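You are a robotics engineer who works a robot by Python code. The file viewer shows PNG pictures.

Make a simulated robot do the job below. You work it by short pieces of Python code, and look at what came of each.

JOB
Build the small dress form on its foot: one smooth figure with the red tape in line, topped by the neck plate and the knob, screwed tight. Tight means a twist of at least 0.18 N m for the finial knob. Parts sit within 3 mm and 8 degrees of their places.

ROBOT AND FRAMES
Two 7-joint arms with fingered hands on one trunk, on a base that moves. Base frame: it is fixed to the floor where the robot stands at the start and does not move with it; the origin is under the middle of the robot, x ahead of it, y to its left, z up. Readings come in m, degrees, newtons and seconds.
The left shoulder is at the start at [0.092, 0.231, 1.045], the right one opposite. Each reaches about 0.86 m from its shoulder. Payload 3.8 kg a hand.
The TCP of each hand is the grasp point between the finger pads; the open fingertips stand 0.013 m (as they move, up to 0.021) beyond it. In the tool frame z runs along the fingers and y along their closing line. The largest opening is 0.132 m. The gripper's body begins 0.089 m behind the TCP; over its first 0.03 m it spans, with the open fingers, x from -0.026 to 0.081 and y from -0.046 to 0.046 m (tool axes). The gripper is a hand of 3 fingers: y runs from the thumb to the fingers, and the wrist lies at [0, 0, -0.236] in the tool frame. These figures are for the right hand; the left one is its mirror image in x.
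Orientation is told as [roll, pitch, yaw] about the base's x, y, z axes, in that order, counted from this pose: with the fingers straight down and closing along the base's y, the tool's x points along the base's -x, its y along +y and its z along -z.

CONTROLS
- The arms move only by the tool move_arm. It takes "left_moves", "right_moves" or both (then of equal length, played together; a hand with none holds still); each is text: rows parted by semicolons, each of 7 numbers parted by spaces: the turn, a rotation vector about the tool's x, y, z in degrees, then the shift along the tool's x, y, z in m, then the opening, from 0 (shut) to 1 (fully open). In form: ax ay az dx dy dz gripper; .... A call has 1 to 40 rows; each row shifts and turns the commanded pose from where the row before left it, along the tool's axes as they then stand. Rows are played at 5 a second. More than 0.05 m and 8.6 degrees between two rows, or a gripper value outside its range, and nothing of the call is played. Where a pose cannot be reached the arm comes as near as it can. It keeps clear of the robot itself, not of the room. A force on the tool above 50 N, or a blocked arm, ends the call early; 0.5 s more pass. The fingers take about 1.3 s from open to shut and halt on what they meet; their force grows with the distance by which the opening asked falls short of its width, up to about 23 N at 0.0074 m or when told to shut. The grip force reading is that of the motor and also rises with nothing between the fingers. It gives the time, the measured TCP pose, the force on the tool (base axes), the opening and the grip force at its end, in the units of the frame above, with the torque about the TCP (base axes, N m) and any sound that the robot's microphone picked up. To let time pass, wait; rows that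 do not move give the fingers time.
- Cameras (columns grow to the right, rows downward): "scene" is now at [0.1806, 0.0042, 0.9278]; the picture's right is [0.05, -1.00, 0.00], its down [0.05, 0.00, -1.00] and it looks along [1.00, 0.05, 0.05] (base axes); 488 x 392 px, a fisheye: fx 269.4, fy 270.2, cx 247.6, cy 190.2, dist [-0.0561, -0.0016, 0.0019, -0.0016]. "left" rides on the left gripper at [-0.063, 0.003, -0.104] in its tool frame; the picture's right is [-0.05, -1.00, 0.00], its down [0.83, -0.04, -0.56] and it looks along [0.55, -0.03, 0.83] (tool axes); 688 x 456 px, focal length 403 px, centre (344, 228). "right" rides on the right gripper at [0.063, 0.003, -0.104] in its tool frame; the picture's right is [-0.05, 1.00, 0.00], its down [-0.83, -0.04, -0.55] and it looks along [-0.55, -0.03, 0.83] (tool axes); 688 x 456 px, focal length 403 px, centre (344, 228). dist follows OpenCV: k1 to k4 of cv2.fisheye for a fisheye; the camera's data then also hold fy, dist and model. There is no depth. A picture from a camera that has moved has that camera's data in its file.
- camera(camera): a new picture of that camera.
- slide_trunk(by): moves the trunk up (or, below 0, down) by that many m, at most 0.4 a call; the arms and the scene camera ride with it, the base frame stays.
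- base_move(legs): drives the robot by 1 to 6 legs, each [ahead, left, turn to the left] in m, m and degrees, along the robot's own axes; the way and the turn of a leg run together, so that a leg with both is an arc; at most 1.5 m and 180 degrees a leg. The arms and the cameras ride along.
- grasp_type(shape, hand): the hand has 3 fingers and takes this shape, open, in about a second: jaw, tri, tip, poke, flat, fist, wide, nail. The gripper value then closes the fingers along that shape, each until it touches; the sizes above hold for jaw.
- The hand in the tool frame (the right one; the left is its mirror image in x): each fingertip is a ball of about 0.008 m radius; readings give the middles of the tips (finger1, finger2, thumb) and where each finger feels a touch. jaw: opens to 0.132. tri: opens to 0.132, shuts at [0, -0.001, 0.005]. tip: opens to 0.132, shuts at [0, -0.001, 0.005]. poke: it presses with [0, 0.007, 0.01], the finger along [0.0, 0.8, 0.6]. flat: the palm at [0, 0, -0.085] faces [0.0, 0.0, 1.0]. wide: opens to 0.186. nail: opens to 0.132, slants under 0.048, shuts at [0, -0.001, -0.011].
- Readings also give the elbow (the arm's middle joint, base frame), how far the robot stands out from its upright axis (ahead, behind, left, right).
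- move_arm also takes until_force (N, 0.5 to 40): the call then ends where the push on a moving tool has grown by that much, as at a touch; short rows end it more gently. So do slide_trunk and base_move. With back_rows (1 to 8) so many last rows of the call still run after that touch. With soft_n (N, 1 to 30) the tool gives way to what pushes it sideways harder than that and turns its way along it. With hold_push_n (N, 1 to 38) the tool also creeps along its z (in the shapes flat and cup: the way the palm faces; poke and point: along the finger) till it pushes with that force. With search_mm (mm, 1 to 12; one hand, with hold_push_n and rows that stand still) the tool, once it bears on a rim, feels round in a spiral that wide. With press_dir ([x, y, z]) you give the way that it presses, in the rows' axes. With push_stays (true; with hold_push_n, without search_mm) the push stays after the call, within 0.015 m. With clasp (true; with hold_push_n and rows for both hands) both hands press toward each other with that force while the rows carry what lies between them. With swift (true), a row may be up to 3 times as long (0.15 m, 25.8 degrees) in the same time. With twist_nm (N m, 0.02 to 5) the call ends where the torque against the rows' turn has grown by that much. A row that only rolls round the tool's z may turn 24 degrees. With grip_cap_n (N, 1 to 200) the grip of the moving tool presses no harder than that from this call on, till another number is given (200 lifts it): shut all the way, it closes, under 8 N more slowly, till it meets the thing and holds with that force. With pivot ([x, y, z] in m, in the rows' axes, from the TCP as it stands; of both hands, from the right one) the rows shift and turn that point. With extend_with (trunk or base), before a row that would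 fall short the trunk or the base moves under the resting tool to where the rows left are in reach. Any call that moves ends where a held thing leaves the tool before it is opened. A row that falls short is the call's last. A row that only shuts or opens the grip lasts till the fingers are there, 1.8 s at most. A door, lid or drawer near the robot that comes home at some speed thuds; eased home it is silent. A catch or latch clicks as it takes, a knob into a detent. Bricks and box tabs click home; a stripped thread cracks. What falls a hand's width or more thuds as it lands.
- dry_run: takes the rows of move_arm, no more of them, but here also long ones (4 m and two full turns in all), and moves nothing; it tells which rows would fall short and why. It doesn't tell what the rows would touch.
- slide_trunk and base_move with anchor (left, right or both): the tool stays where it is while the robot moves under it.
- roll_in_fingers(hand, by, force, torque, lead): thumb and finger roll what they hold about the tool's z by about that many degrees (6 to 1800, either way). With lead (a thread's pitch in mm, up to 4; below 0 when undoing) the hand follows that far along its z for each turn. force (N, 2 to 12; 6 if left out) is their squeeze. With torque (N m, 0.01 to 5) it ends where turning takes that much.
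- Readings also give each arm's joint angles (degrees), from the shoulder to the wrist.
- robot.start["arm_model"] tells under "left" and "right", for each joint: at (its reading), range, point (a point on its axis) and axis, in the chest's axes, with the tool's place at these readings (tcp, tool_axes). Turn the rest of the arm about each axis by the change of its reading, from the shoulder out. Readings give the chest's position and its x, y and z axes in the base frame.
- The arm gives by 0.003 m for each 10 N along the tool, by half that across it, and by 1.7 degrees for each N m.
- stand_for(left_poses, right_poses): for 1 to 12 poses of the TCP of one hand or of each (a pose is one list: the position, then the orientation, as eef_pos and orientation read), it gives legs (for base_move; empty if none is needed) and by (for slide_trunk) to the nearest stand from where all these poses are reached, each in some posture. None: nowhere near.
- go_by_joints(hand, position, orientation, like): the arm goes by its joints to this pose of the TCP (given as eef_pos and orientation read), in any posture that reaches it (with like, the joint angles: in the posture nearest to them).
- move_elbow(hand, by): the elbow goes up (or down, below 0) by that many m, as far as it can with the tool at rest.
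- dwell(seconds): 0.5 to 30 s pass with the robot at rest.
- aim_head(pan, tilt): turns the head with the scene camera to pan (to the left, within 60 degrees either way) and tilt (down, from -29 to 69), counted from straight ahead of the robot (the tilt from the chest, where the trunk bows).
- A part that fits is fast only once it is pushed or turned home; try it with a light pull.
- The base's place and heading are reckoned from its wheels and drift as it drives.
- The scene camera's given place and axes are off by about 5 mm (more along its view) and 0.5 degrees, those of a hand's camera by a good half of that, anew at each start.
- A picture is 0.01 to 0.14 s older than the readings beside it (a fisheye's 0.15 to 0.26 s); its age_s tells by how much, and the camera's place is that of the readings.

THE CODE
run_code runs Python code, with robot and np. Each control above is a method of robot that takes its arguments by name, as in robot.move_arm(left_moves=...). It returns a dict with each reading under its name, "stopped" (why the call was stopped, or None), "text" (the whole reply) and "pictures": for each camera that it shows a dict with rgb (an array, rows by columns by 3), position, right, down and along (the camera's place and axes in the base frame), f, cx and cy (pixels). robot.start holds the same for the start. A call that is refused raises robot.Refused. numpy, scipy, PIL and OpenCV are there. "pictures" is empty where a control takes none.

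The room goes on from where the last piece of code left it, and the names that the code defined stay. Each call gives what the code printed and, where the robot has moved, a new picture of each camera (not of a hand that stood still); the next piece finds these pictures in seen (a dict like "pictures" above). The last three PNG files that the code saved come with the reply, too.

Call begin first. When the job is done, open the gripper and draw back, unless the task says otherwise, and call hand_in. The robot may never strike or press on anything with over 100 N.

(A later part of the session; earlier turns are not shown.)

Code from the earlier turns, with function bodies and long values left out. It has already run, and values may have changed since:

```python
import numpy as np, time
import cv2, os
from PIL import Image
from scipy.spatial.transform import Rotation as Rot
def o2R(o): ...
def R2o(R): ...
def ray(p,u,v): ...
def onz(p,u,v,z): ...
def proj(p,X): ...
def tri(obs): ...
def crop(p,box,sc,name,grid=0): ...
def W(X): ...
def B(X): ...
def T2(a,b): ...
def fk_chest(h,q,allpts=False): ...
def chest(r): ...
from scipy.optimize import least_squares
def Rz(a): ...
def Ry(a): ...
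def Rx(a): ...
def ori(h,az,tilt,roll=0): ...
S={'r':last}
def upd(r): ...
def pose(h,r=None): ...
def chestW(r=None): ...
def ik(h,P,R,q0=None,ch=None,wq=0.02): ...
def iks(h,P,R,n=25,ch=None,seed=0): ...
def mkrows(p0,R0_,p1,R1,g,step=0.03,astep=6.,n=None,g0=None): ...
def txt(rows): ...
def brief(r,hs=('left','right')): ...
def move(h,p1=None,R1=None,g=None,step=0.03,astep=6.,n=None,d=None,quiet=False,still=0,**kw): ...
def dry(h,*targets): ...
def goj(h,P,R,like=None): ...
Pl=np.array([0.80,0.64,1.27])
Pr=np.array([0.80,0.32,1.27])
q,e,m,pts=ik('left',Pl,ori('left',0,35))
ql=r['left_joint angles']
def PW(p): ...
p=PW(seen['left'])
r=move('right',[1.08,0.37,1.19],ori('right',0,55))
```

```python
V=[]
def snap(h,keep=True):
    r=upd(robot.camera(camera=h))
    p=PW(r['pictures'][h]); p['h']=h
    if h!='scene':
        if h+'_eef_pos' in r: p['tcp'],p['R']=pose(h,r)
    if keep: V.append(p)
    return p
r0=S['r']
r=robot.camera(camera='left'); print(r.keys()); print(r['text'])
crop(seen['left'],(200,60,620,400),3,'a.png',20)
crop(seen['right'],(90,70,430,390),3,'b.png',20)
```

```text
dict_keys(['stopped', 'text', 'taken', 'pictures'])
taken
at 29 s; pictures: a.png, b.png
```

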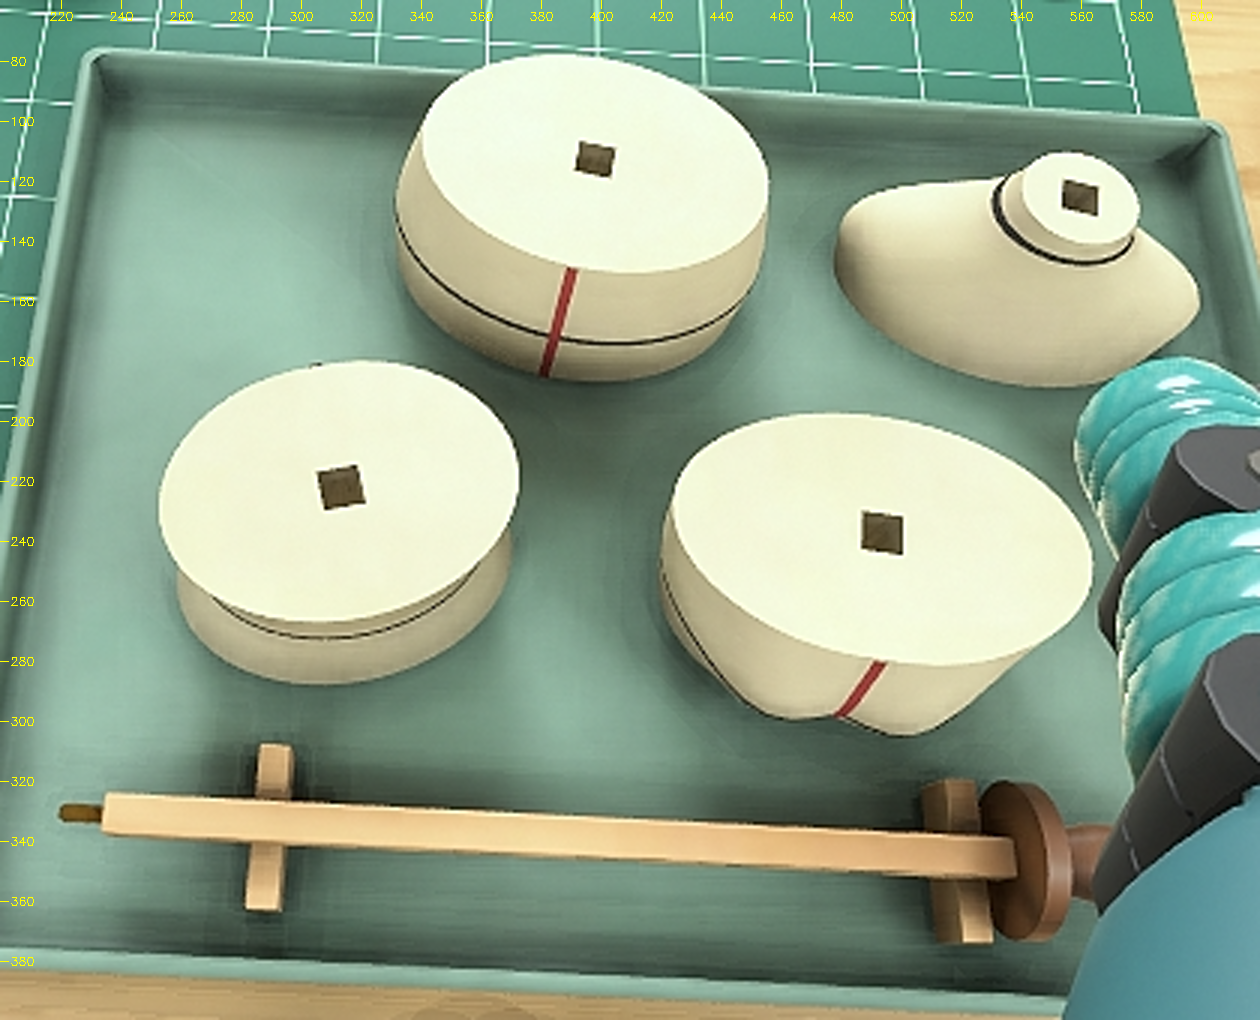

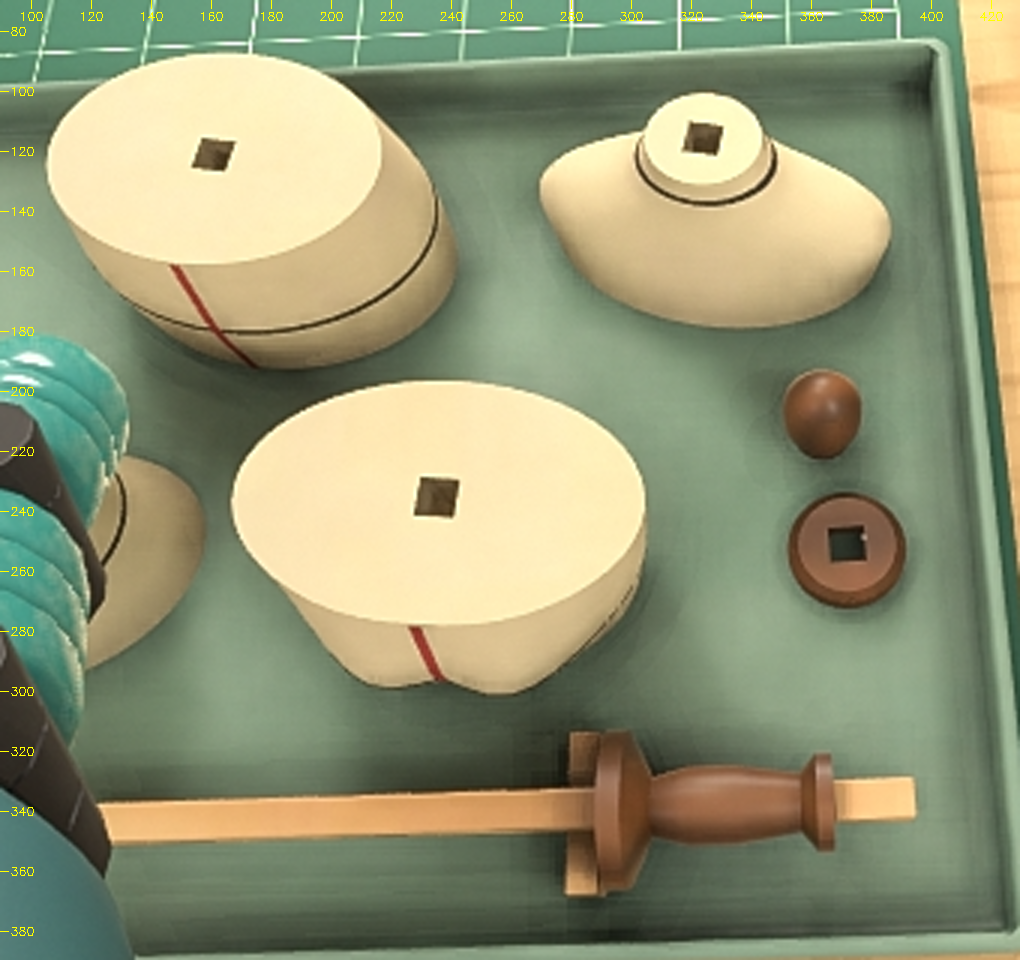

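```python
def snap(h,keep=True,wait=0.5):
    if wait: upd(robot.dwell(seconds=wait))
    r=robot.camera(camera=h)
    p=PW(r['pictures'][h]); p['h']=h; p['tag']=S.get('stand',0)
    if h!='scene': p['tcp'],p['R']=pose(h)
    if keep: V.append(p)
    return p
S['stand']=0
snap('left'); snap('right')
move('left',[0.95,0.80,1.27],ori('left',0,45),quiet=True)
for P,az,t,ro in [([1.06,0.46,1.12],0,55,0),([1.12,0.44,1.10],25,45,0),([1.08,0.36,1.10],45,60,0),([1.0,0.42,1.10],10,60,20),([1.0,0.50,1.12],-10,50,-20),([0.93,0.44,1.08],0,35,0),([0.95,0.46,1.10],30,40,0)]:
    q,e,m,pts=ik('right',P,ori('right',az,t,ro))
    if e>1e-3: print('skip',P,e); continue
    r=move('right',P,ori('right',az,t,ro)); print('   elbow',W(r['right_elbow'])); snap('right')
move('right',[0.95,0.20,1.27],ori('right',0,45),quiet=True)
def sheet(ps,name,cols=3,sc=0.66):
    ims=[cv2.resize(p['rgb'],None,fx=sc,fy=sc,interpolation=cv2.INTER_AREA) for p in ps]
    while len(ims)%cols: ims.append(np.zeros_like(ims[0]))
    Image.fromarray(np.vstack([np.hstack(ims[i:i+cols]) for i in range(0,len(ims),cols)])).save(name)
sheet(V[1:],'a.png')
```

```text
right p [1.0603 0.4614 1.1196] z [ 0.818  0.001 -0.575] y [ 0.002 -1.     0.   ] F [-0.   0.3  0.6] T [0.   0.   0.01] w 0.1318 gf 0.0 q [ 110   37  -90   84 -127   66   -5]
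  stopped: None ["right joints allow a turn about the tool's z of: [210.0, -190.0]"]
   elbow [0.7281 0.1984 1.2979]
right p [1.1194 0.4375 1.1015] z [ 0.639  0.297 -0.71 ] y [ 0.421 -0.907 -0.001] F [-0.7 -0.2  0. ] T [-0.01 -0.    0.  ] w 0.1318 gf 0.0 q [103  38 -83  61 -94  48 -64]
  stopped: None ["right joints allow a turn about the tool's z of: [240.0, -100.0]"]
   elbow [0.7337 0.1838 1.2649]
right p [1.08   0.3581 1.0986] z [ 0.607  0.616 -0.502] y [ 0.712 -0.702 -0.001] F [-0.3  0.2  0.6] T [0.01 0.05 0.03] w 0.1318 gf 0.1 q [  86   60  -70   80  -75   31 -103]
  stopped: None ["right joints allow a turn about the tool's z of: [360.0, -70.0]"]
   elbow [0.6834 0.0528 1.2119]
right p [1.0007 0.4223 1.1011] z [ 0.856  0.146 -0.496] y [-0.009 -0.955 -0.297] F [-0.1 -0.9  0. ] T [ 0.01  0.   -0.02] w 0.1318 gf 0.1 q [  90   50  -69  111 -145   73    9]
  stopped: None ["right joints allow a turn about the tool's z of: [200.0, -250.0]"]
   elbow [0.7105 0.0993 1.2131]
right p [0.9987 0.4989 1.1187] z [ 0.754 -0.13  -0.644] y [ 0.062 -0.962  0.267] F [-0.2 -0.1 -0.2] T [-0.01  0.01  0.02] w 0.1318 gf 0.1 q [ 108   28  -77   86 -127   88  -20]
  stopped: None ["right joints allow a turn about the tool's z of: [210.0, -160.0]"]
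   elbow [0.738  0.2415 1.2724]
right p [0.9306 0.4405 1.0819] z [ 0.575 -0.    -0.818] y [-0.002 -1.    -0.001] F [0.8 0.1 0.4] T [-0.03  0.01  0.01] w 0.1318 gf 0.0 q [  99   43  -68  104 -115   90   -8]
  stopped: None ["right joints allow a turn about the tool's z of: [200.0, -170.0]"]
   elbow [0.7315 0.1516 1.2459]
right p [0.9495 0.4596 1.0986] z [ 0.557  0.321 -0.766] y [ 0.503 -0.865  0.003] F [ 0.5 -0.   0.7] T [-0.    0.01 -0.01] w 0.1318 gf 0.0 q [  94   50  -64  104 -111   70  -42]
  stopped: None ["right joints allow a turn about the tool's z of: [250.0, -130.0]"]
   elbow [0.7158 0.1042 1.2343]
at 49 s; pictures: scene, right, left, a.png
```

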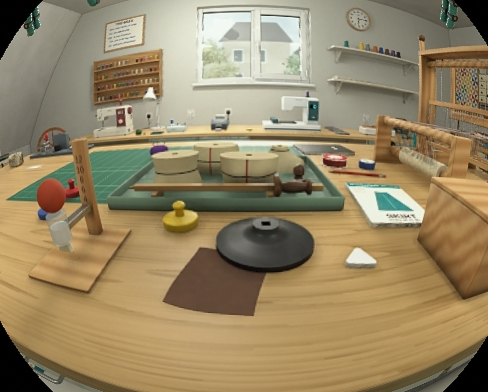

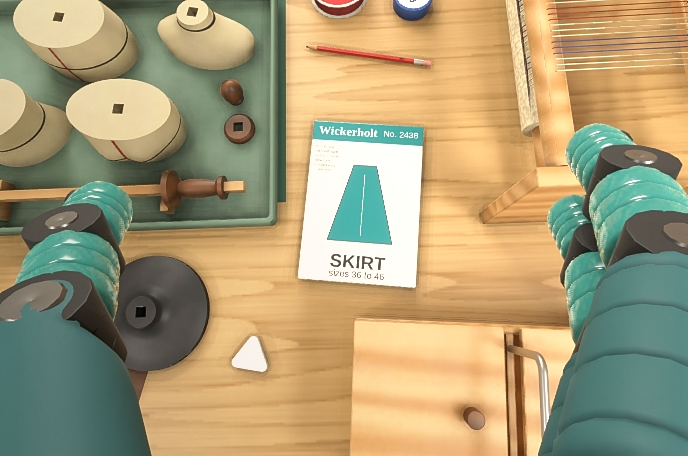

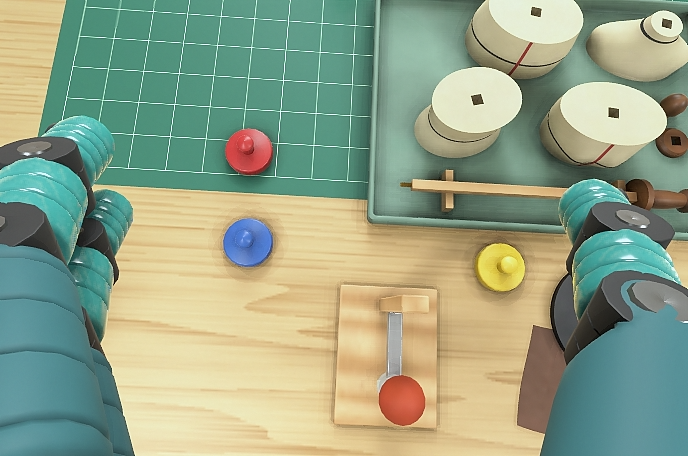

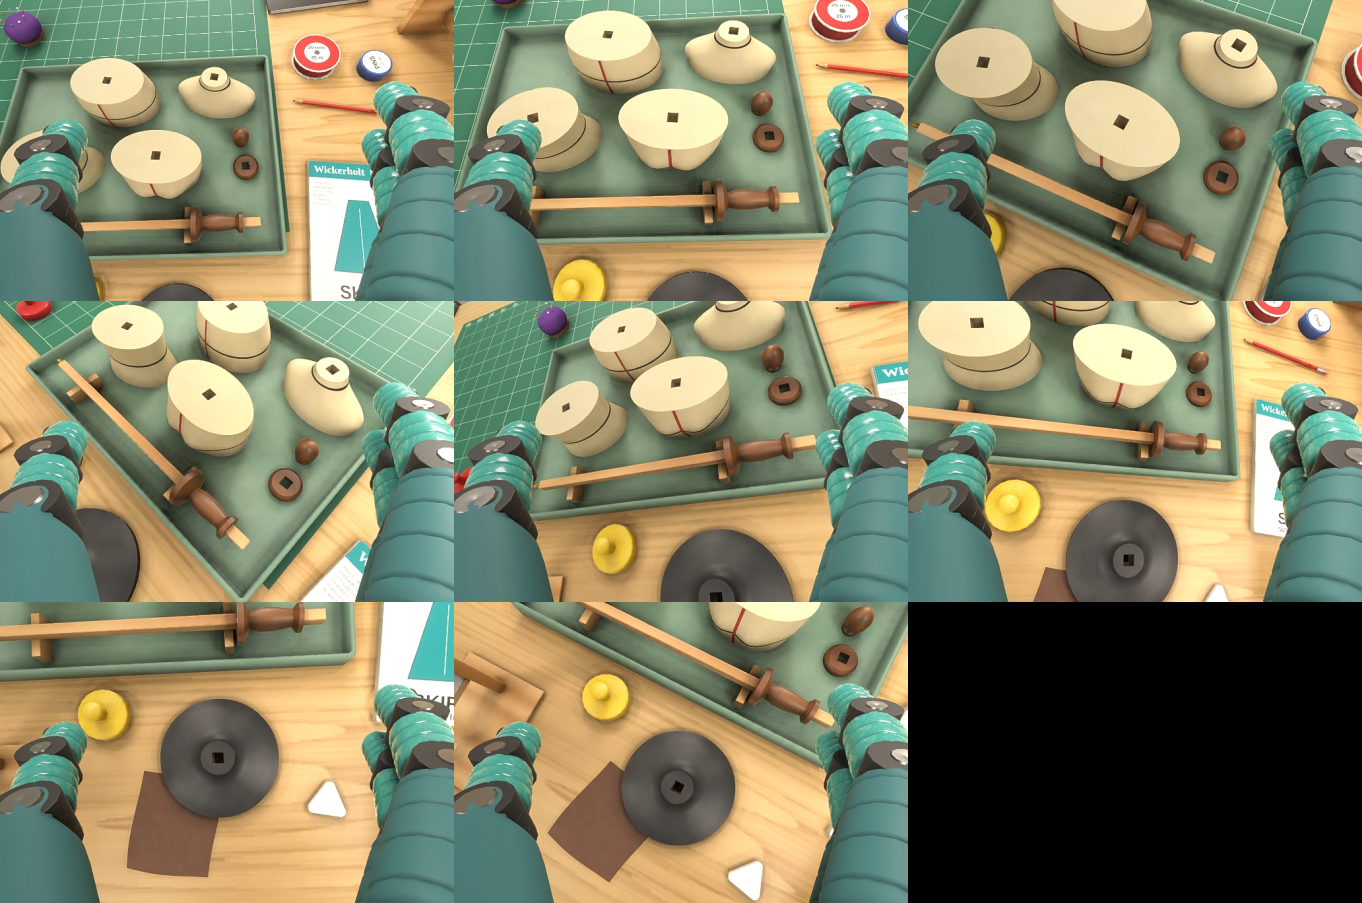

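```python
snap('right'); snap('left')
n0=len(V)
for P,az,t,ro in [([1.06,0.56,1.16],0,55,0),([1.12,0.55,1.12],-25,45,0),([1.09,0.62,1.14],-45,60,0),([1.02,0.56,1.14],-10,60,-20),([1.02,0.48,1.13],10,50,20),([0.93,0.50,1.12],0,35,0),([0.96,0.48,1.12],-30,40,0),([1.10,0.46,1.12],-10,50,0)]:
    q,e,m,pts=ik('left',P,ori('left',az,t,ro))
    if e>1e-3: print('skip',P,e); continue
    r=move('left',P,ori('left',az,t,ro),quiet=True); print(pose('left')[0],'   elbow',W(r['left_elbow'])); snap('left')
move('left',[1.0,0.66,1.25],ori('left',0,45),quiet=True)
snap('left')
sheet(V[n0:],'a.png')
```

```text
[1.0565 0.5635 1.1589]    elbow [0.7064 0.8131 1.3178]
[1.1225 0.5471 1.1188]    elbow [0.7288 0.7951 1.268 ]
[1.0898 0.6208 1.14  ]    elbow [0.6858 0.9056 1.2231]
[1.0206 0.5592 1.141 ]    elbow [0.7018 0.8716 1.2551]
[1.0188 0.4792 1.1289]    elbow [0.7313 0.7268 1.2912]
[0.9311 0.4991 1.1204]    elbow [0.7273 0.7897 1.2908]
[0.9598 0.4797 1.1198]    elbow [0.7199 0.8308 1.2678]
[1.1006 0.4601 1.1202]    elbow [0.7439 0.7306 1.2479]
at 70 s; pictures: scene, left, a.png
```

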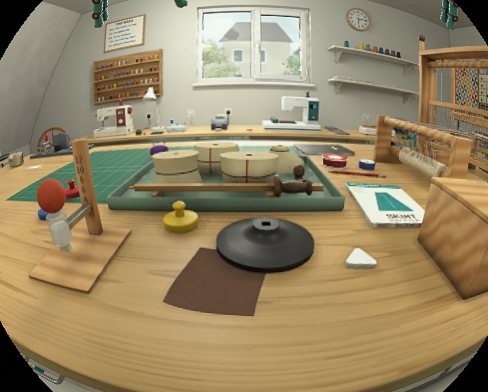

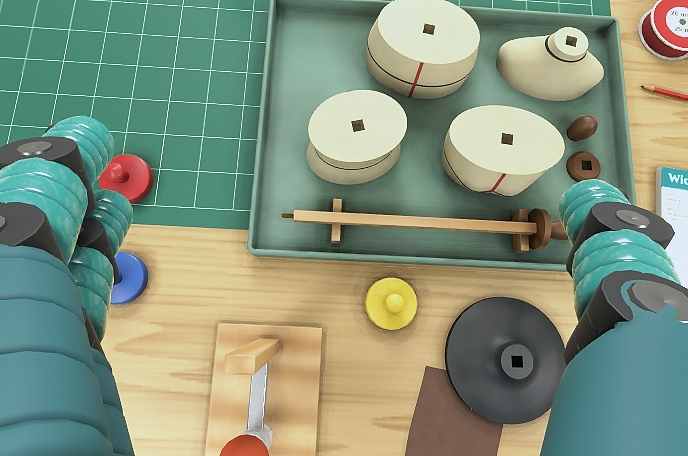

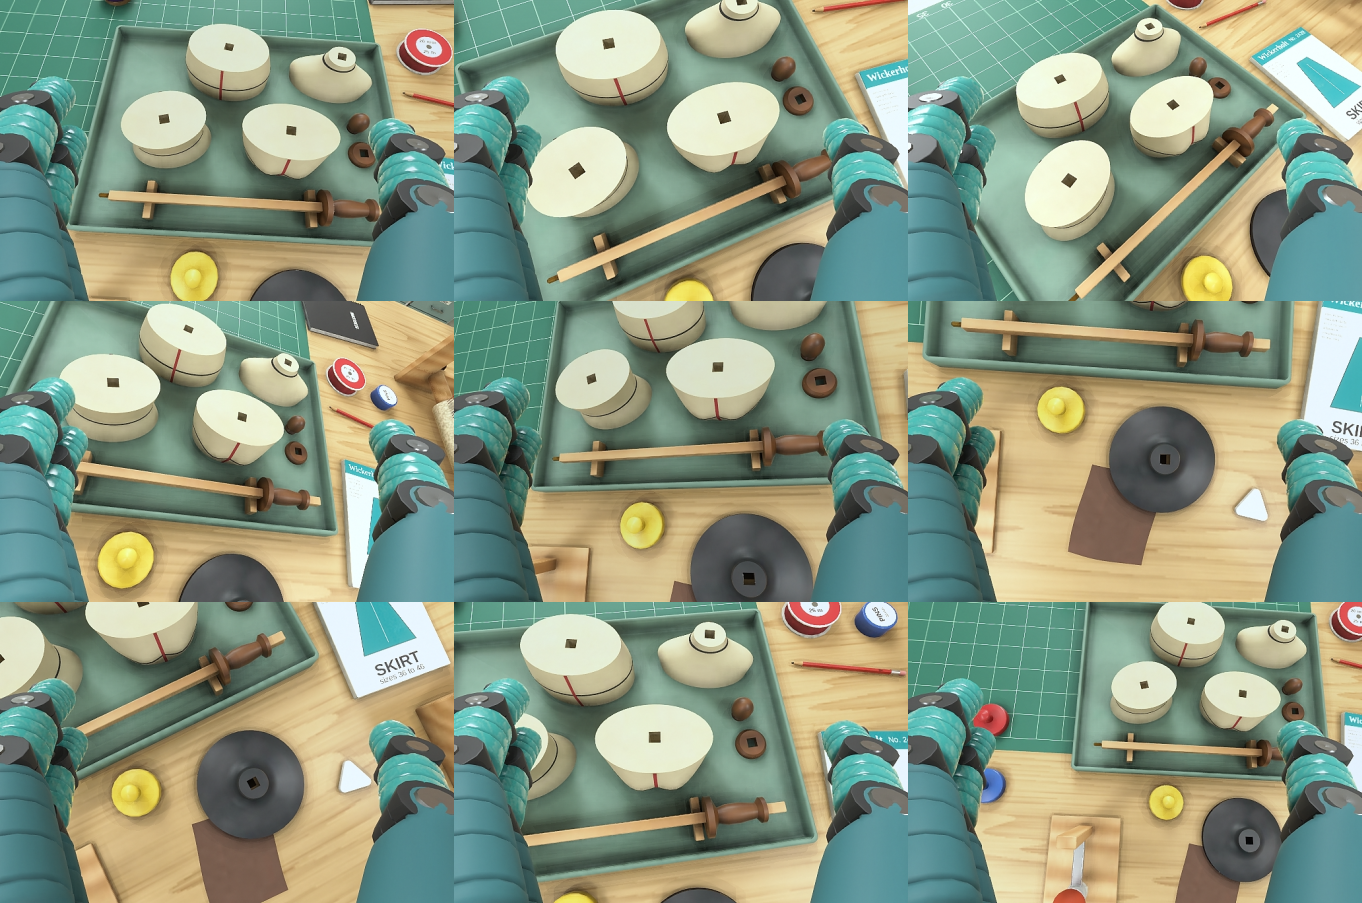

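```python
def rect(p,c,half=0.015,res=0.0002,z=None):
    "top-view patch round c: rows = -x, cols = -y (robot's view)"
    n=int(round(2*half/res)); a=(np.arange(n)-(n-1)/2)*res
    X=c[0]-a[:,None]+0*a[None]; Y=c[1]-a[None]+0*a[:,None]
    pts=np.stack([X.ravel(),Y.ravel(),np.full(X.size,c[2] if z is None else z)],1)
    uv=proj(p,pts).reshape(n,n,2).astype(np.float32)
    im=cv2.remap(p['rgb'],uv[...,0],uv[...,1],cv2.INTER_CUBIC)
    ok=(uv[...,0].min()>1)&(uv[...,1].min()>1)&(uv[...,0].max()<p['rgb'].shape[1]-2)&(uv[...,1].max()<p['rgb'].shape[0]-2)
    return im,ok,(lambda col,row: np.array([c[0]-(row-(n-1)/2)*res,c[1]-(col-(n-1)/2)*res,c[2]]))
def fitquad(cnt):
    box=cv2.boxPoints(cv2.minAreaRect(cnt)); P=cnt[:,0].astype(float)
    for it in range(2):
        L=[]
        for i in range(4):
            a,b=box[i],box[(i+1)%4]; d=(b-a); l=np.linalg.norm(d); d=d/l; nn=np.array([-d[1],d[0]])
            s=(P-a)@d; t=(P-a)@nn; m=(s>0.2*l)&(s<0.8*l)&(abs(t)<0.2*l)
            if m.sum()<5: return None
            k=np.polyfit(s[m],t[m],1); L.append((a+nn*k[1],d+nn*k[0]))
        nb=[]
        for i in range(4):
            (a,d),(b,e)=L[i-1],L[i]; s=np.linalg.solve(np.stack([d,-e],1),b-a); nb.append(a+s[0]*d)
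        box=np.array(nb)
    return box
def findhole(p,c,half=0.014,frac=0.5,dbg=None):
    im,ok,tow=rect(p,c,half)
    if not ok: return None
    g=cv2.GaussianBlur(im.astype(np.float32).mean(2),(0,0),1.5); n=g.shape[0]
    sm=cv2.blur(g,(35,35)); k=n//5; sub=sm[k:-k,k:-k]; iy,ix=np.unravel_index(sub.argmin(),sub.shape); iy+=k; ix+=k
    yy,xx=np.mgrid[:n,:n]; rr=np.hypot(yy-iy,xx-ix)*0.0002
    lo=np.percentile(g[rr<0.004],60); hi=np.median(g[(rr>0.009)&(rr<0.0115)])
    m=(g<lo+frac*(hi-lo)).astype(np.uint8)
    m=cv2.morphologyEx(m,cv2.MORPH_CLOSE,np.ones((7,7),np.uint8))
    cs,_=cv2.findContours(m,cv2.RETR_EXTERNAL,cv2.CHAIN_APPROX_NONE)
    cs=[k for k in cs if cv2.pointPolygonTest(k,(float(ix),float(iy)),False)>=0]
    box=None
    if cs:
        A=cv2.contourArea(cs[0])*0.2**2
        if 70<A<200:
            try: box=fitquad(cs[0])
            except Exception: box=None
    if box is not None:
        sl=np.linalg.norm(box-np.roll(box,1,0),axis=1)*0.2
        if sl.max()-sl.min()>1.6: box=None
    if dbg is not None:
        im=im.copy()
        if box is not None: cv2.polylines(im,[np.round(box).astype(np.int32)],True,(255,0,0),1)
        dbg.append(im)
    if box is None: return None
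    Xs=np.array([tow(*b) for b in box]); cc=Xs.mean(0)
    ang=np.degrees(np.arctan2(Xs[:,1]-cc[1],Xs[:,0]-cc[0])); Xs=Xs[np.argsort(ang)]
    return proj(p,Xs),Xs
pl,pr=V[0],V[1]
H0={'hip':tri([(pl,398,113),(pr,161,121)]),'bust':tri([(pl,494,237.5),(pr,235.5,235)]),'sh':tri([(pl,560,125.5),(pr,324,115.5)])}
print(H0)
H0={k:v[0] for k,v in H0.items()}
H0['waist']=onz(pl,313.5,222,H0['bust'][2]); H0['plate']=onz(pr,372,251,0.905); H0['foot']=onz(V[-1],517,361,0.92)
print(H0)
obs=[];rowsim=[]
for k,c in H0.items():
    dbg=[]
    for i,p in enumerate(V):
        o=findhole(p,c,dbg=dbg)
        if o is not None: obs.append((k,i,o[0]))
    while len(dbg)<len(V): dbg.append(np.zeros((140,140,3),np.uint8))
    rowsim.append(np.hstack([cv2.resize(d,(70,70)) for d in dbg]))
Image.fromarray(np.vstack(rowsim)).save('a.png'); print(len(obs))
```

```text
{'hip': (array([1.2892, 0.5604, 0.9609]), [0.0004242427495848772, 0.00042424274958479904]), 'bust': (array([1.1592, 0.4748, 0.9606]), [0.0002697318677344012, 0.000269731867734619]), 'sh': (array([1.2856, 0.3922, 0.9593]), [0.00015861041701218162, 0.00015861041701233057])}
{'hip': array([1.2892, 0.5604, 0.9609]), 'bust': array([1.1592, 0.4748, 0.9606]), 'sh': array([1.2856, 0.3922, 0.9593]), 'waist': array([1.1663, 0.6394, 0.9606]), 'plate': array([1.1559, 0.3499, 0.905 ]), 'foot': array([0.9225, 0.4572, 0.92  ])}
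73
at 70 s; pictures: a.png
```

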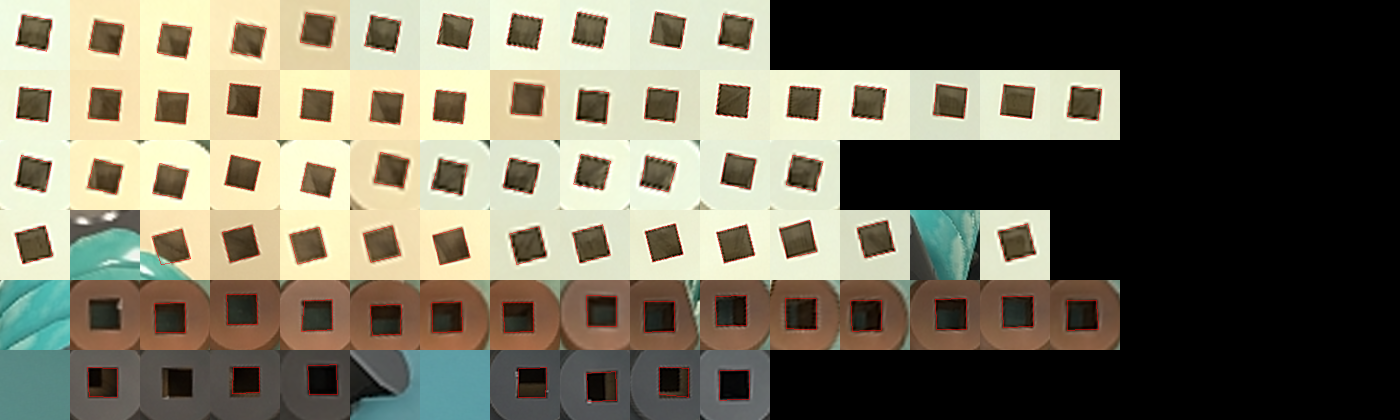

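```python
def camR(p):
    M=np.stack([p['right'],p['down'],p['along']],1); U,_,Vt=np.linalg.svd(M); return U@Vt
def corr(p,x):
    q=dict(p); M=camR(p); q['position']=p['position']+M@x[:3]; M=M@Rot.from_rotvec(x[3:6]).as_matrix()
    q['right'],q['down'],q['along']=M.T; return q
def sqr(c,yaw,s):
    a=np.radians(yaw+np.array([-135,-45,45,135])); return np.array(c)+s/np.sqrt(2)*np.stack([np.cos(a),np.sin(a),0*a],1)
keys=list(H0)
def resid(x,full=False):
    cam={'left':x[:6],'right':x[6:12]}; out=[]
    for k,i,uv in obs:
        j=12+5*keys.index(k); h=x[j:j+5]
        out.append((proj(corr(V[i],cam[V[i]['h']]),sqr(h[:3],h[3],h[4]))-uv).ravel())
    if full: return np.array(out)
    return np.r_[np.concatenate(out),x[[0,1,2,6,7,8]]/0.003*0.6,x[[3,4,5,9,10,11]]/0.005*0.6]
x0=np.r_[np.zeros(12),np.concatenate([np.r_[H0[k],0,0.0125] for k in keys])]
sol=least_squares(resid,x0,loss='soft_l1',f_scale=0.7,x_scale=np.r_[[1e-3]*12,[1e-3,1e-3,1e-3,1,1e-3]*6])
x=sol.x; print('left',x[:3]*1e3,np.degrees(x[3:6])); print('right',x[6:9]*1e3,np.degrees(x[9:12]))
for j,k in enumerate(keys): print(k,x[12+5*j:17+5*j])
R_=resid(x,True); print(np.sqrt((R_**2).mean()))
for i in range(len(V)):
    m=[n for n,o in enumerate(obs) if o[1]==i]
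    if m: print(i,V[i]['h'],len(m),R_[m].reshape(-1,2).mean(0).round(2),R_[m].reshape(-1,2).std(0).round(2), (V[i]['R'].T@(V[i]['position']-V[i]['tcp'])*1e3).round(1))
```

```text
left [-1.3337  1.5589  4.7678] [-0.176   0.1124 -0.5071]
right [-0.25    1.6842  2.0547] [-0.0403  0.153  -0.2049]
hip [  1.2903   0.5621   0.9538 -10.1861   0.0122]
bust [ 1.1603  0.4756  0.954  -5.93    0.0122]
sh [  1.2898   0.3922   0.9503 -12.5176   0.0121]
waist [ 1.1645  0.6404  0.9576 14.9752  0.0122]
plate [1.1585 0.3487 0.8956 1.183  0.0122]
foot [0.922  0.4549 0.9128 0.3093 0.0115]
0.6250595701634023
0 left 4 [-0.63  0.05] [0.38 0.25] [ -62.2    2.4 -104.3]
1 right 3 [-0.21 -0.94] [0.2  0.23] [  62.5    3.1 -102.9]
2 right 5 [ 0.2  -1.07] [0.24 0.37] [  63.4    2.6 -103.9]
3 right 4 [-0.57  0.44] [0.11 0.19] [  63.     4.4 -103.7]
4 right 4 [0.08 0.28] [0.34 0.34] [  63.7    2.4 -103.6]
5 right 4 [0.48 0.3 ] [0.24 0.32] [  63.4    3.5 -105.1]
6 right 4 [-0.05 -0.45] [0.47 0.3 ] [  63.9    3.  -104.4]
8 right 2 [0.23 1.69] [0.44 0.62] [  63.4    3.5 -104.2]
9 right 5 [-0.02  0.32] [0.16 0.27] [  62.6    2.4 -103.1]
10 left 3 [ 0.13 -0.03] [0.21 0.22] [ -61.1    2.8 -104.3]
11 left 5 [ 0.79 -0.42] [0.2  0.13] [ -61.1    2.8 -103.1]
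12 left 4 [ 0.56 -0.19] [0.42 0.23] [ -62.     4.5 -103.1]
13 left 5 [0.17 0.72] [0.2  0.26] [ -63.6    3.7 -103.6]
14 left 5 [0.24 0.25] [0.25 0.19] [ -62.6    3.5 -104. ]
15 left 4 [-0.21  0.46] [0.24 0.26] [ -62.6    1.7 -103.1]
16 left 1 [-0.36 -2.83] [0.3 0.3] [ -61.1    1.7 -105.2]
17 left 1 [-0.54  0.6 ] [0.46 0.43] [ -62.7    2.8 -103.3]
18 left 4 [-1.07 -0.43] [0.38 0.22] [ -61.7    1.3 -103.7]
19 left 6 [-0.16 -0.18] [0.23 0.18] [ -61.7    2.5 -104.8]
at 70 s; pictures: none, as the robot has not moved
```

```python
MNT={}
for h in ['left','right']:
    ps=[p for p in V if p['h']==h]
    t=np.mean([p['R'].T@(p['position']-p['tcp']) for p in ps],0)
    Rs=Rot.from_matrix([p['R'].T@camR(p) for p in ps]); Rm=Rs.mean()
    print(h,t,Rm.as_matrix().T, np.degrees((Rm.inv()*Rs).as_rotvec()).std(0))
    MNT[h]=(t,Rm.as_matrix())
def blend(p,w):
    q=dict(p); t,Rm=MNT[p['h']]
    pos2=p['tcp']+p['R']@t; M2=p['R']@Rm; M=camR(p)
    q['position']=p['position']*(1-w)+pos2*w
    M=M@Rot.from_rotvec(w*Rot.from_matrix(M.T@M2).as_rotvec()).as_matrix()
    q['right'],q['down'],q['along']=M.T; return q
Vraw=list(V)
for w in (0,0.25,0.5,0.75,1):
    V=[blend(p,w) for p in Vraw]
    sol=least_squares(resid,x0,loss='soft_l1',f_scale=0.7,x_scale=np.r_[[1e-3]*12,[1e-3,1e-3,1e-3,1,1e-3]*6])
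    x=sol.x; print(w,np.sqrt((resid(x,True)**2).mean()),'left',x[:3]*1e3,np.degrees(x[3:6]),'right',x[6:9]*1e3,np.degrees(x[9:12]),x[14::5])
V=Vraw
```

```text
left [-0.062   0.0027 -0.1039] [[-0.0526 -0.9986  0.0003]
 [ 0.8308 -0.044  -0.5549]
 [ 0.5541 -0.0289  0.8319]] [0.0771 0.0765 0.0812]
right [ 0.0632  0.003  -0.1039] [[-0.0524  0.9986 -0.0003]
 [-0.8305 -0.0437 -0.5553]
 [-0.5545 -0.0289  0.8317]] [0.0641 0.084  0.0955]
0 0.6250595681605234 left [-1.3337  1.5589  4.7678] [-0.176   0.1124 -0.5071] right [-0.25    1.6842  2.0547] [-0.0403  0.153  -0.2049] [0.9538 0.954  0.9503 0.9576 0.8956 0.9128]
0.25 0.5442269346174176 left [-1.0943  1.4705  4.3607] [-0.1907  0.0429 -0.4766] right [-0.2463  1.4576  1.7735] [-0.0838  0.126  -0.1734] [0.9541 0.9542 0.9502 0.9579 0.8955 0.9128]
0.5 0.5609268816325053 left [-0.9101  1.4718  4.0602] [-0.2003 -0.0256 -0.4494] right [-0.241   1.1193  1.5085] [-0.1455  0.0891 -0.1414] [0.9543 0.9543 0.95   0.9581 0.8954 0.9127]
0.75 0.6685360264461911 left [-0.5683  1.6813  3.7202] [-0.1865 -0.1269 -0.4252] right [-0.3077  0.7601  1.3044] [-0.2039  0.0499 -0.1238] [0.9545 0.9544 0.9499 0.9583 0.8951 0.9126]
1 0.8374458656395439 left [-0.101   2.0529  3.2577] [-0.154  -0.2564 -0.4029] right [-0.4681  0.4756  1.1318] [-0.2466  0.0165 -0.1183] [0.9547 0.9545 0.9498 0.9584 0.8948 0.9124]
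at 70 s; pictures: none, as the robot has not moved
```

```python
from scipy.sparse import lil_matrix
def handmask(h):
    m=np.full((456,688),255,np.uint8)
    if h=='right': polys=[[(0,215),(60,170),(140,170),(140,330),(165,456),(0,456)],[(688,110),(555,110),(535,200),(550,340),(530,456),(688,456)]]
    else: polys=[[(0,105),(125,105),(145,200),(120,340),(145,456),(0,456)],[(688,215),(630,170),(548,170),(550,330),(525,456),(688,456)]]
    for pl_ in polys: cv2.fillPoly(m,[np.array(pl_)],0)
    return m
Vb=[blend(p,0.35) for p in V]
# planar features on the table: track rectified patches
ZT=0.883
xc={'left':np.r_[-1.1e-3,1.5e-3,4.3e-3,np.radians([-0.19,0.04,-0.47])],'right':np.r_[-0.25e-3,1.4e-3,1.7e-3,np.radians([-0.09,0.12,-0.17])]}
Vc=[corr(p,xc[p['h']]) for p in Vb]
sift=cv2.SIFT_create(contrastThreshold=0.015)
F=[]
for p in Vc:
    g=cv2.cvtColor(p['rgb'],cv2.COLOR_RGB2GRAY)
    kp,de=sift.detectAndCompute(g,handmask(p['h'])); F.append((np.array([k.pt for k in kp])-0.25,de,np.array([k.size for k in kp])))
print([len(f[0]) for f in F])
def rays(p,uv):
    d=p['along']+((uv[:,0]-p['cx'])/p['f'])[:,None]*p['right']+((uv[:,1]-p['cy'])/p['f'])[:,None]*p['down']
    return d/np.linalg.norm(d,axis=1)[:,None]
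par={}
def find(a):
    while par.setdefault(a,a)!=a: a=par[a]
    return a
for i in range(len(Vc)):
    for j in range(i+1,len(Vc)):
        di,dj=rays(Vc[i],F[i][0]),rays(Vc[j],F[j][0]); b=Vc[j]['position']-Vc[i]['position']
        if np.linalg.norm(b)<0.02: continue
        nn=np.cross(b,di); nn/=np.linalg.norm(nn,axis=1)[:,None]
        epi=np.abs(nn@dj.T)*403
        D=np.sqrt(np.maximum((F[i][1]**2).sum(1)[:,None]+(F[j][1]**2).sum(1)[None]-2*F[i][1]@F[j][1].T,0))
        o=np.argsort(D,1)[:,:2]
        for a in range(len(di)):
            m=o[a,0]
            if D[a,m]<0.75*D[a,o[a,1]] and D[a,m]<230 and epi[a,m]<3 and F[i][2][a]<8 and F[j][2][m]<8: par[find((i,a))]=find((j,m))
tr={}
for a in list(par): tr.setdefault(find(a),[]).append(a)
tracks=[]
for t in tr.values():
    if len(t)<3 or len({i for i,_ in t})<len(t): continue
    X,res=tri([(Vc[i],*F[i][0][a]) for i,a in t])
    if max(res)<0.002 and 0.87<X[2]<1.06: tracks.append((X,[(i,F[i][0][a]) for i,a in t]))
print(len(tracks),sum(len(t[1]) for t in tracks))
print(np.histogram([t[0][2] for t in tracks],bins=np.arange(0.87,0.92,0.002)))
```

```text
[335, 616, 424, 344, 493, 456, 508, 331, 473, 933, 548, 372, 401, 421, 543, 391, 441, 490, 420, 590]
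215 862
(array([ 1,  0,  1,  2, 15, 53, 21, 20, 12,  8, 11, 21,  1,  1,  0,  1,  1,  3,  5,  6,  5,  1,  4,  4,  3]), array([0.87 , 0.872, 0.874, 0.876, 0.878, 0.88 , 0.882, 0.884, 0.886, 0.888, 0.89 , 0.892, 0.894, 0.896, 0.898, 0.9  , 0.902, 0.904, 0.906, 0.908, 0.91 , 0.912, 0.914,
       0.916, 0.918, 0.92 ]))
at 70 s; pictures: none, as the robot has not moved
```

```python
nv=len(Vb); nt=len(tracks)
oi=np.array([i for t in tracks for i,_ in t[1]]); ot=np.array([n for n,t in enumerate(tracks) for _ in t[1]]); ouv=np.array([uv for t in tracks for _,uv in t[1]])
hi_=np.array([o[1] for o in obs for _ in range(4)]); hk=np.array([keys.index(o[0]) for o in obs for _ in range(4)]); hc=np.tile(np.arange(4),len(obs)); huv=np.vstack([o[2] for o in obs])
Cp=np.array([p['position'] for p in Vb]); CM=np.array([camR(p) for p in Vb]); hand=np.array([p['h']=='right' for p in Vb]).astype(int)
def res2(x):
    cam=x[:12].reshape(2,6); hs=x[12:42].reshape(6,5); dv=x[42:42+6*nv].reshape(nv,6); X=x[42+6*nv:].reshape(nt,3)
    d=cam[hand]+dv; pos=Cp+np.einsum('nij,nj->ni',CM,d[:,:3]); M=CM@Rot.from_rotvec(d[:,3:]).as_matrix()
    def pj(i,X):
        c=np.einsum('nji,nj->ni',M[i],X-pos[i]); return np.array([344,228])+403.1*c[:,:2]/c[:,2:]
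    HX=np.array([sqr(h[:3],h[3],h[4]) for h in hs])
    return np.r_[((pj(oi,X[ot])-ouv)/0.3).ravel(),((pj(hi_,HX[hk,hc])-huv)/0.3).ravel(),(dv/np.r_[[0.0004]*3,[np.radians(0.045)]*3]).ravel(),(cam/np.r_[0.003,0.003,0.005,[0.005]*3]).ravel()]
x0=np.r_[xc['left'],xc['right'],sol.x[12:],np.zeros(6*nv),np.array([t[0] for t in tracks]).ravel()]
sc=np.full(len(x0),1e-3); sc[15:42:5]=1
s2=least_squares(res2,x0,loss='soft_l1',f_scale=1.5,x_scale=sc,max_nfev=25)
x=s2.x; print(s2.cost,'left',x[:3]*1e3,np.degrees(x[3:6]),'right',x[6:9]*1e3,np.degrees(x[9:12]))
cov=np.linalg.inv(s2.jac.T@s2.jac); sd=np.sqrt(np.diag(cov)); print(sd[:12]*1e3)
for j,k in enumerate(keys): print(k,x[12+5*j:17+5*j],sd[12+5*j:15+5*j]*1e3)
dv=x[42:42+6*nv].reshape(nv,6); print(dv[:,:3].std(0)*1e3,np.degrees(dv[:,3:].std(0)))
X=x[42+6*nv:].reshape(nt,3); print(np.histogram(X[:,2],bins=np.arange(0.876,0.896,0.001)))
XC={'left':x[:6].copy(),'right':x[6:12].copy()}
VA=[corr(p,XC[p['h']]+dv[i]) for i,p in enumerate(Vb)]
HO={k:x[12+5*j:17+5*j].copy() for j,k in enumerate(keys)}
```

```text
1147.0074205488213 left [-0.6812  0.7919  4.3376] [-0.2301 -0.0502 -0.3264] right [1.1369 0.5802 1.7405] [-0.2155 -0.0387 -0.1079]
[0.4617 0.4637 0.6575 0.768  0.779  0.936  0.4591 0.4575 0.6656 0.7941 0.835  0.9398]
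hip [  1.291    0.5619   0.954  -10.2809   0.0122] [0.5408 0.4649 0.721 ]
bust [ 1.1606  0.4755  0.954  -6.1471  0.0122] [0.4499 0.4143 0.6841]
sh [  1.2899   0.3919   0.95   -12.5435   0.0121] [0.5307 0.4764 0.7236]
waist [ 1.165   0.6404  0.9579 14.7156  0.0122] [0.4814 0.4367 0.6953]
plate [1.1583 0.3485 0.8951 1.1562 0.0123] [0.4778 0.4518 0.7335]
foot [0.9218 0.4554 0.9125 0.6629 0.0116] [0.4423 0.4254 0.7412]
[0.362  0.437  0.3755] [0.0255 0.0292 0.0314]
(array([ 1,  4,  9, 33, 32,  9, 11, 16,  4,  3,  6,  5,  4,  2,  7, 12,  4,  0,  0,  1]), array([0.876, 0.877, 0.878, 0.879, 0.88 , 0.881, 0.882, 0.883, 0.884, 0.885, 0.886, 0.887, 0.888, 0.889, 0.89 , 0.891, 0.892, 0.893, 0.894, 0.895, 0.896]))
at 70 s; pictures: none, as the robot has not moved
```

```python
def ortho(p,x0,x1,y0,y1,z,res=0.0004,grid=0.02):
    xs=np.arange(x1,x0,-res); ys=np.arange(y1,y0,-res)
    X,Y=np.meshgrid(xs,ys,indexing='ij')
    uv=proj(p,np.stack([X.ravel(),Y.ravel(),np.full(X.size,z)],1)).reshape(*X.shape,2).astype(np.float32)
    im=cv2.remap(p['rgb'],uv[...,0],uv[...,1],cv2.INTER_CUBIC)
    if grid:
        for x in np.arange(np.ceil(x0/grid)*grid,x1,grid):
            r_=int(round((x1-x)/res)); cv2.line(im,(0,r_),(10,r_),(255,0,255),1); cv2.putText(im,'%.2f'%x,(12,r_+4),0,0.4,(255,0,255),1)
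            for y in np.arange(np.ceil(y0/grid)*grid,y1,grid): cv2.circle(im,(int(round((y1-y)/res)),r_),1,(255,0,255),-1)
        for y in np.arange(np.ceil(y0/grid)*grid,y1,grid):
            c_=int(round((y1-y)/res)); cv2.line(im,(c_,0),(c_,10),(255,0,255),1); cv2.putText(im,'%.2f'%y,(c_-14,22),0,0.4,(255,0,255),1)
    return im
def save(im,name): Image.fromarray(np.ascontiguousarray(im)).save(name)
save(ortho(VA[11],1.02,1.38,0.28,0.78,0.954),'a.png')
# pole ends
crop(VA[11],(130,260,600,350),3,'b.png',20)
crop(VA[2],(330,250,560,350),6,'c.png',10)
```

```text
at 70 s; pictures: a.png, b.png, c.png
```

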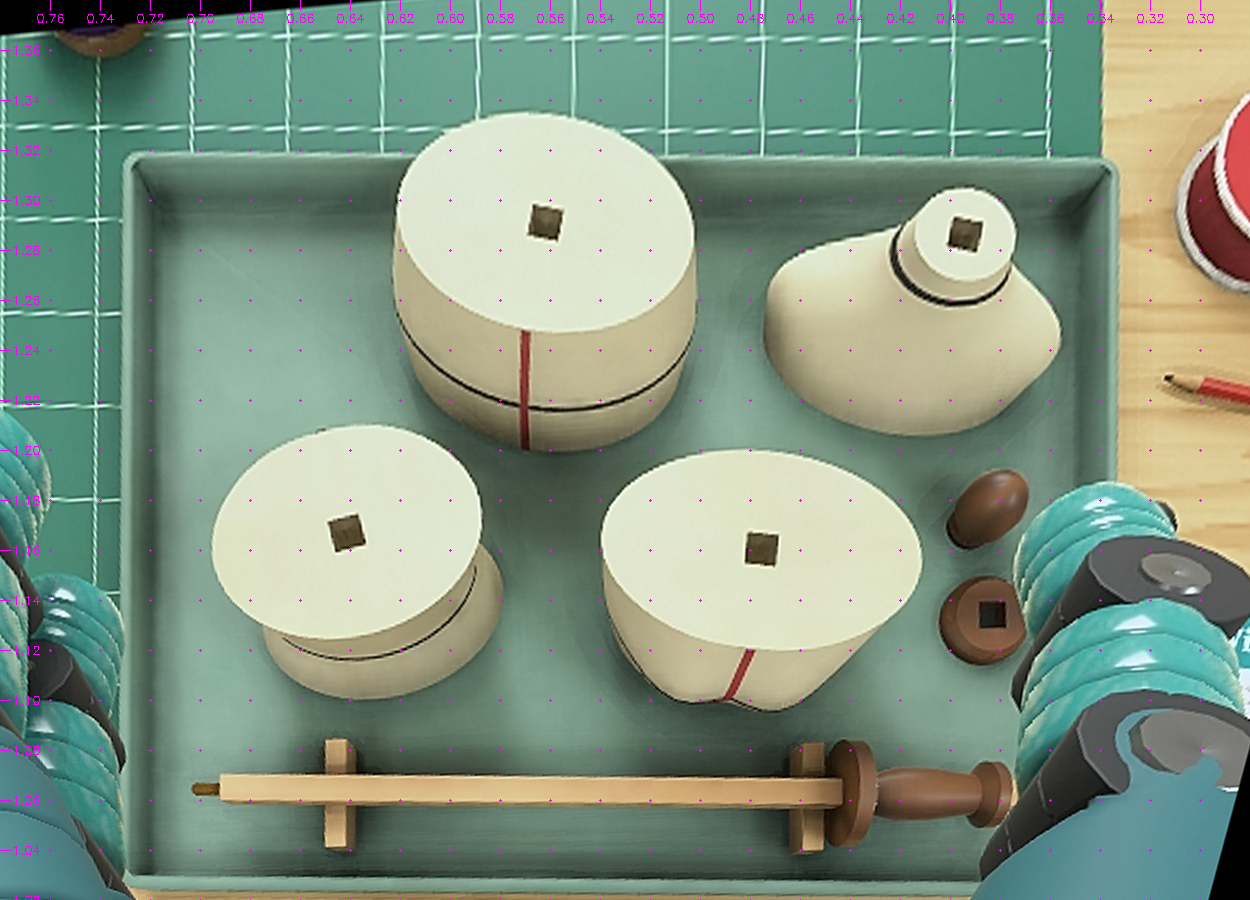

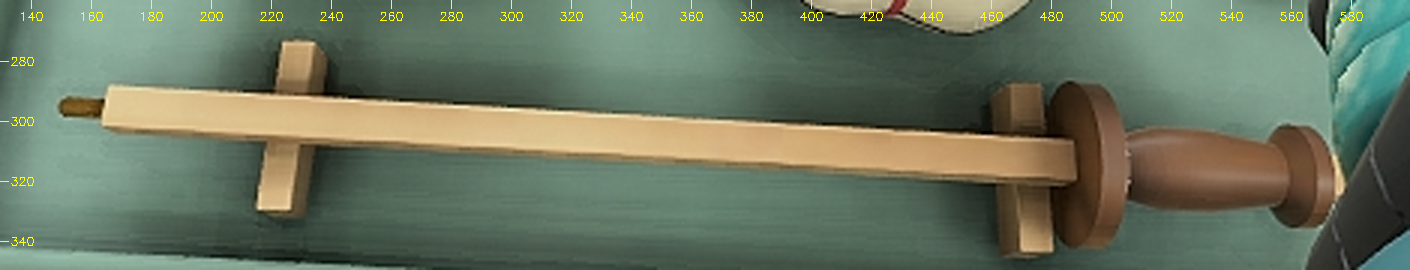

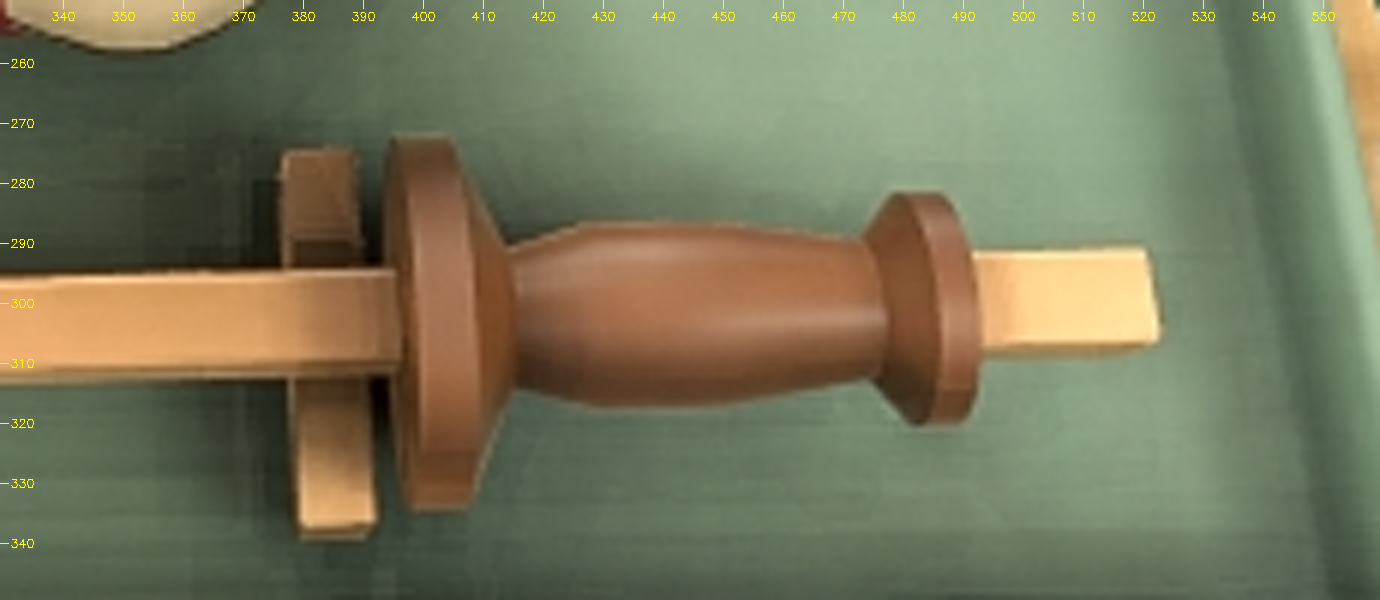

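```python
def ell(c,a,b,yaw,z,n=72):
    t=np.linspace(0,2*np.pi,n); P=np.stack([b*np.cos(t),a*np.sin(t),0*t],1)@Rz(yaw).T; P+=np.array([c[0],c[1],z]); return P
def overlay(p,curves,box=None,sc=2,name=None,grid=0,dots=False):
    box=box or (0,0,p['rgb'].shape[1],p['rgb'].shape[0]); im=crop(p,box,sc,'/tmp/x.png',grid).copy()
    cols=[(255,0,255),(0,255,255),(255,255,0),(0,0,255),(255,0,0),(0,255,0)]
    for n,cv_ in enumerate(curves):
        uv=(proj(p,cv_)-np.array(box[:2])+0.5)*sc-0.5
        if dots or len(uv)==1:
            for u in uv: cv2.circle(im,tuple(np.round(u).astype(int)),1,cols[n%6],-1)
        else: cv2.polylines(im,[np.round(uv*16).astype(np.int32)],False,cols[n%6],1,cv2.LINE_AA,4)
    if name: save(im,name)
    return im
ZF=0.886
cur=[ell(HO['waist'],0.0595,0.0435,HO['waist'][3],ZF),ell(HO['bust'],0.0545,0.042,HO['bust'][3],ZF),ell(HO['sh'],0.064,0.040,HO['sh'][3],ZF),ell(HO['hip'],0.064,0.046,HO['hip'][3],ZF)]
overlay(VA[6],cur,(0,0,560,200),2.4,'a.png',dots=True)
overlay(VA[14],cur,(60,0,620,280),2.4,'b.png',dots=True)
overlay(VA[4],cur,(0,0,600,330),2.2,'c.png',dots=True)
```

```text
at 70 s; pictures: b.png, x.png, c.png
```

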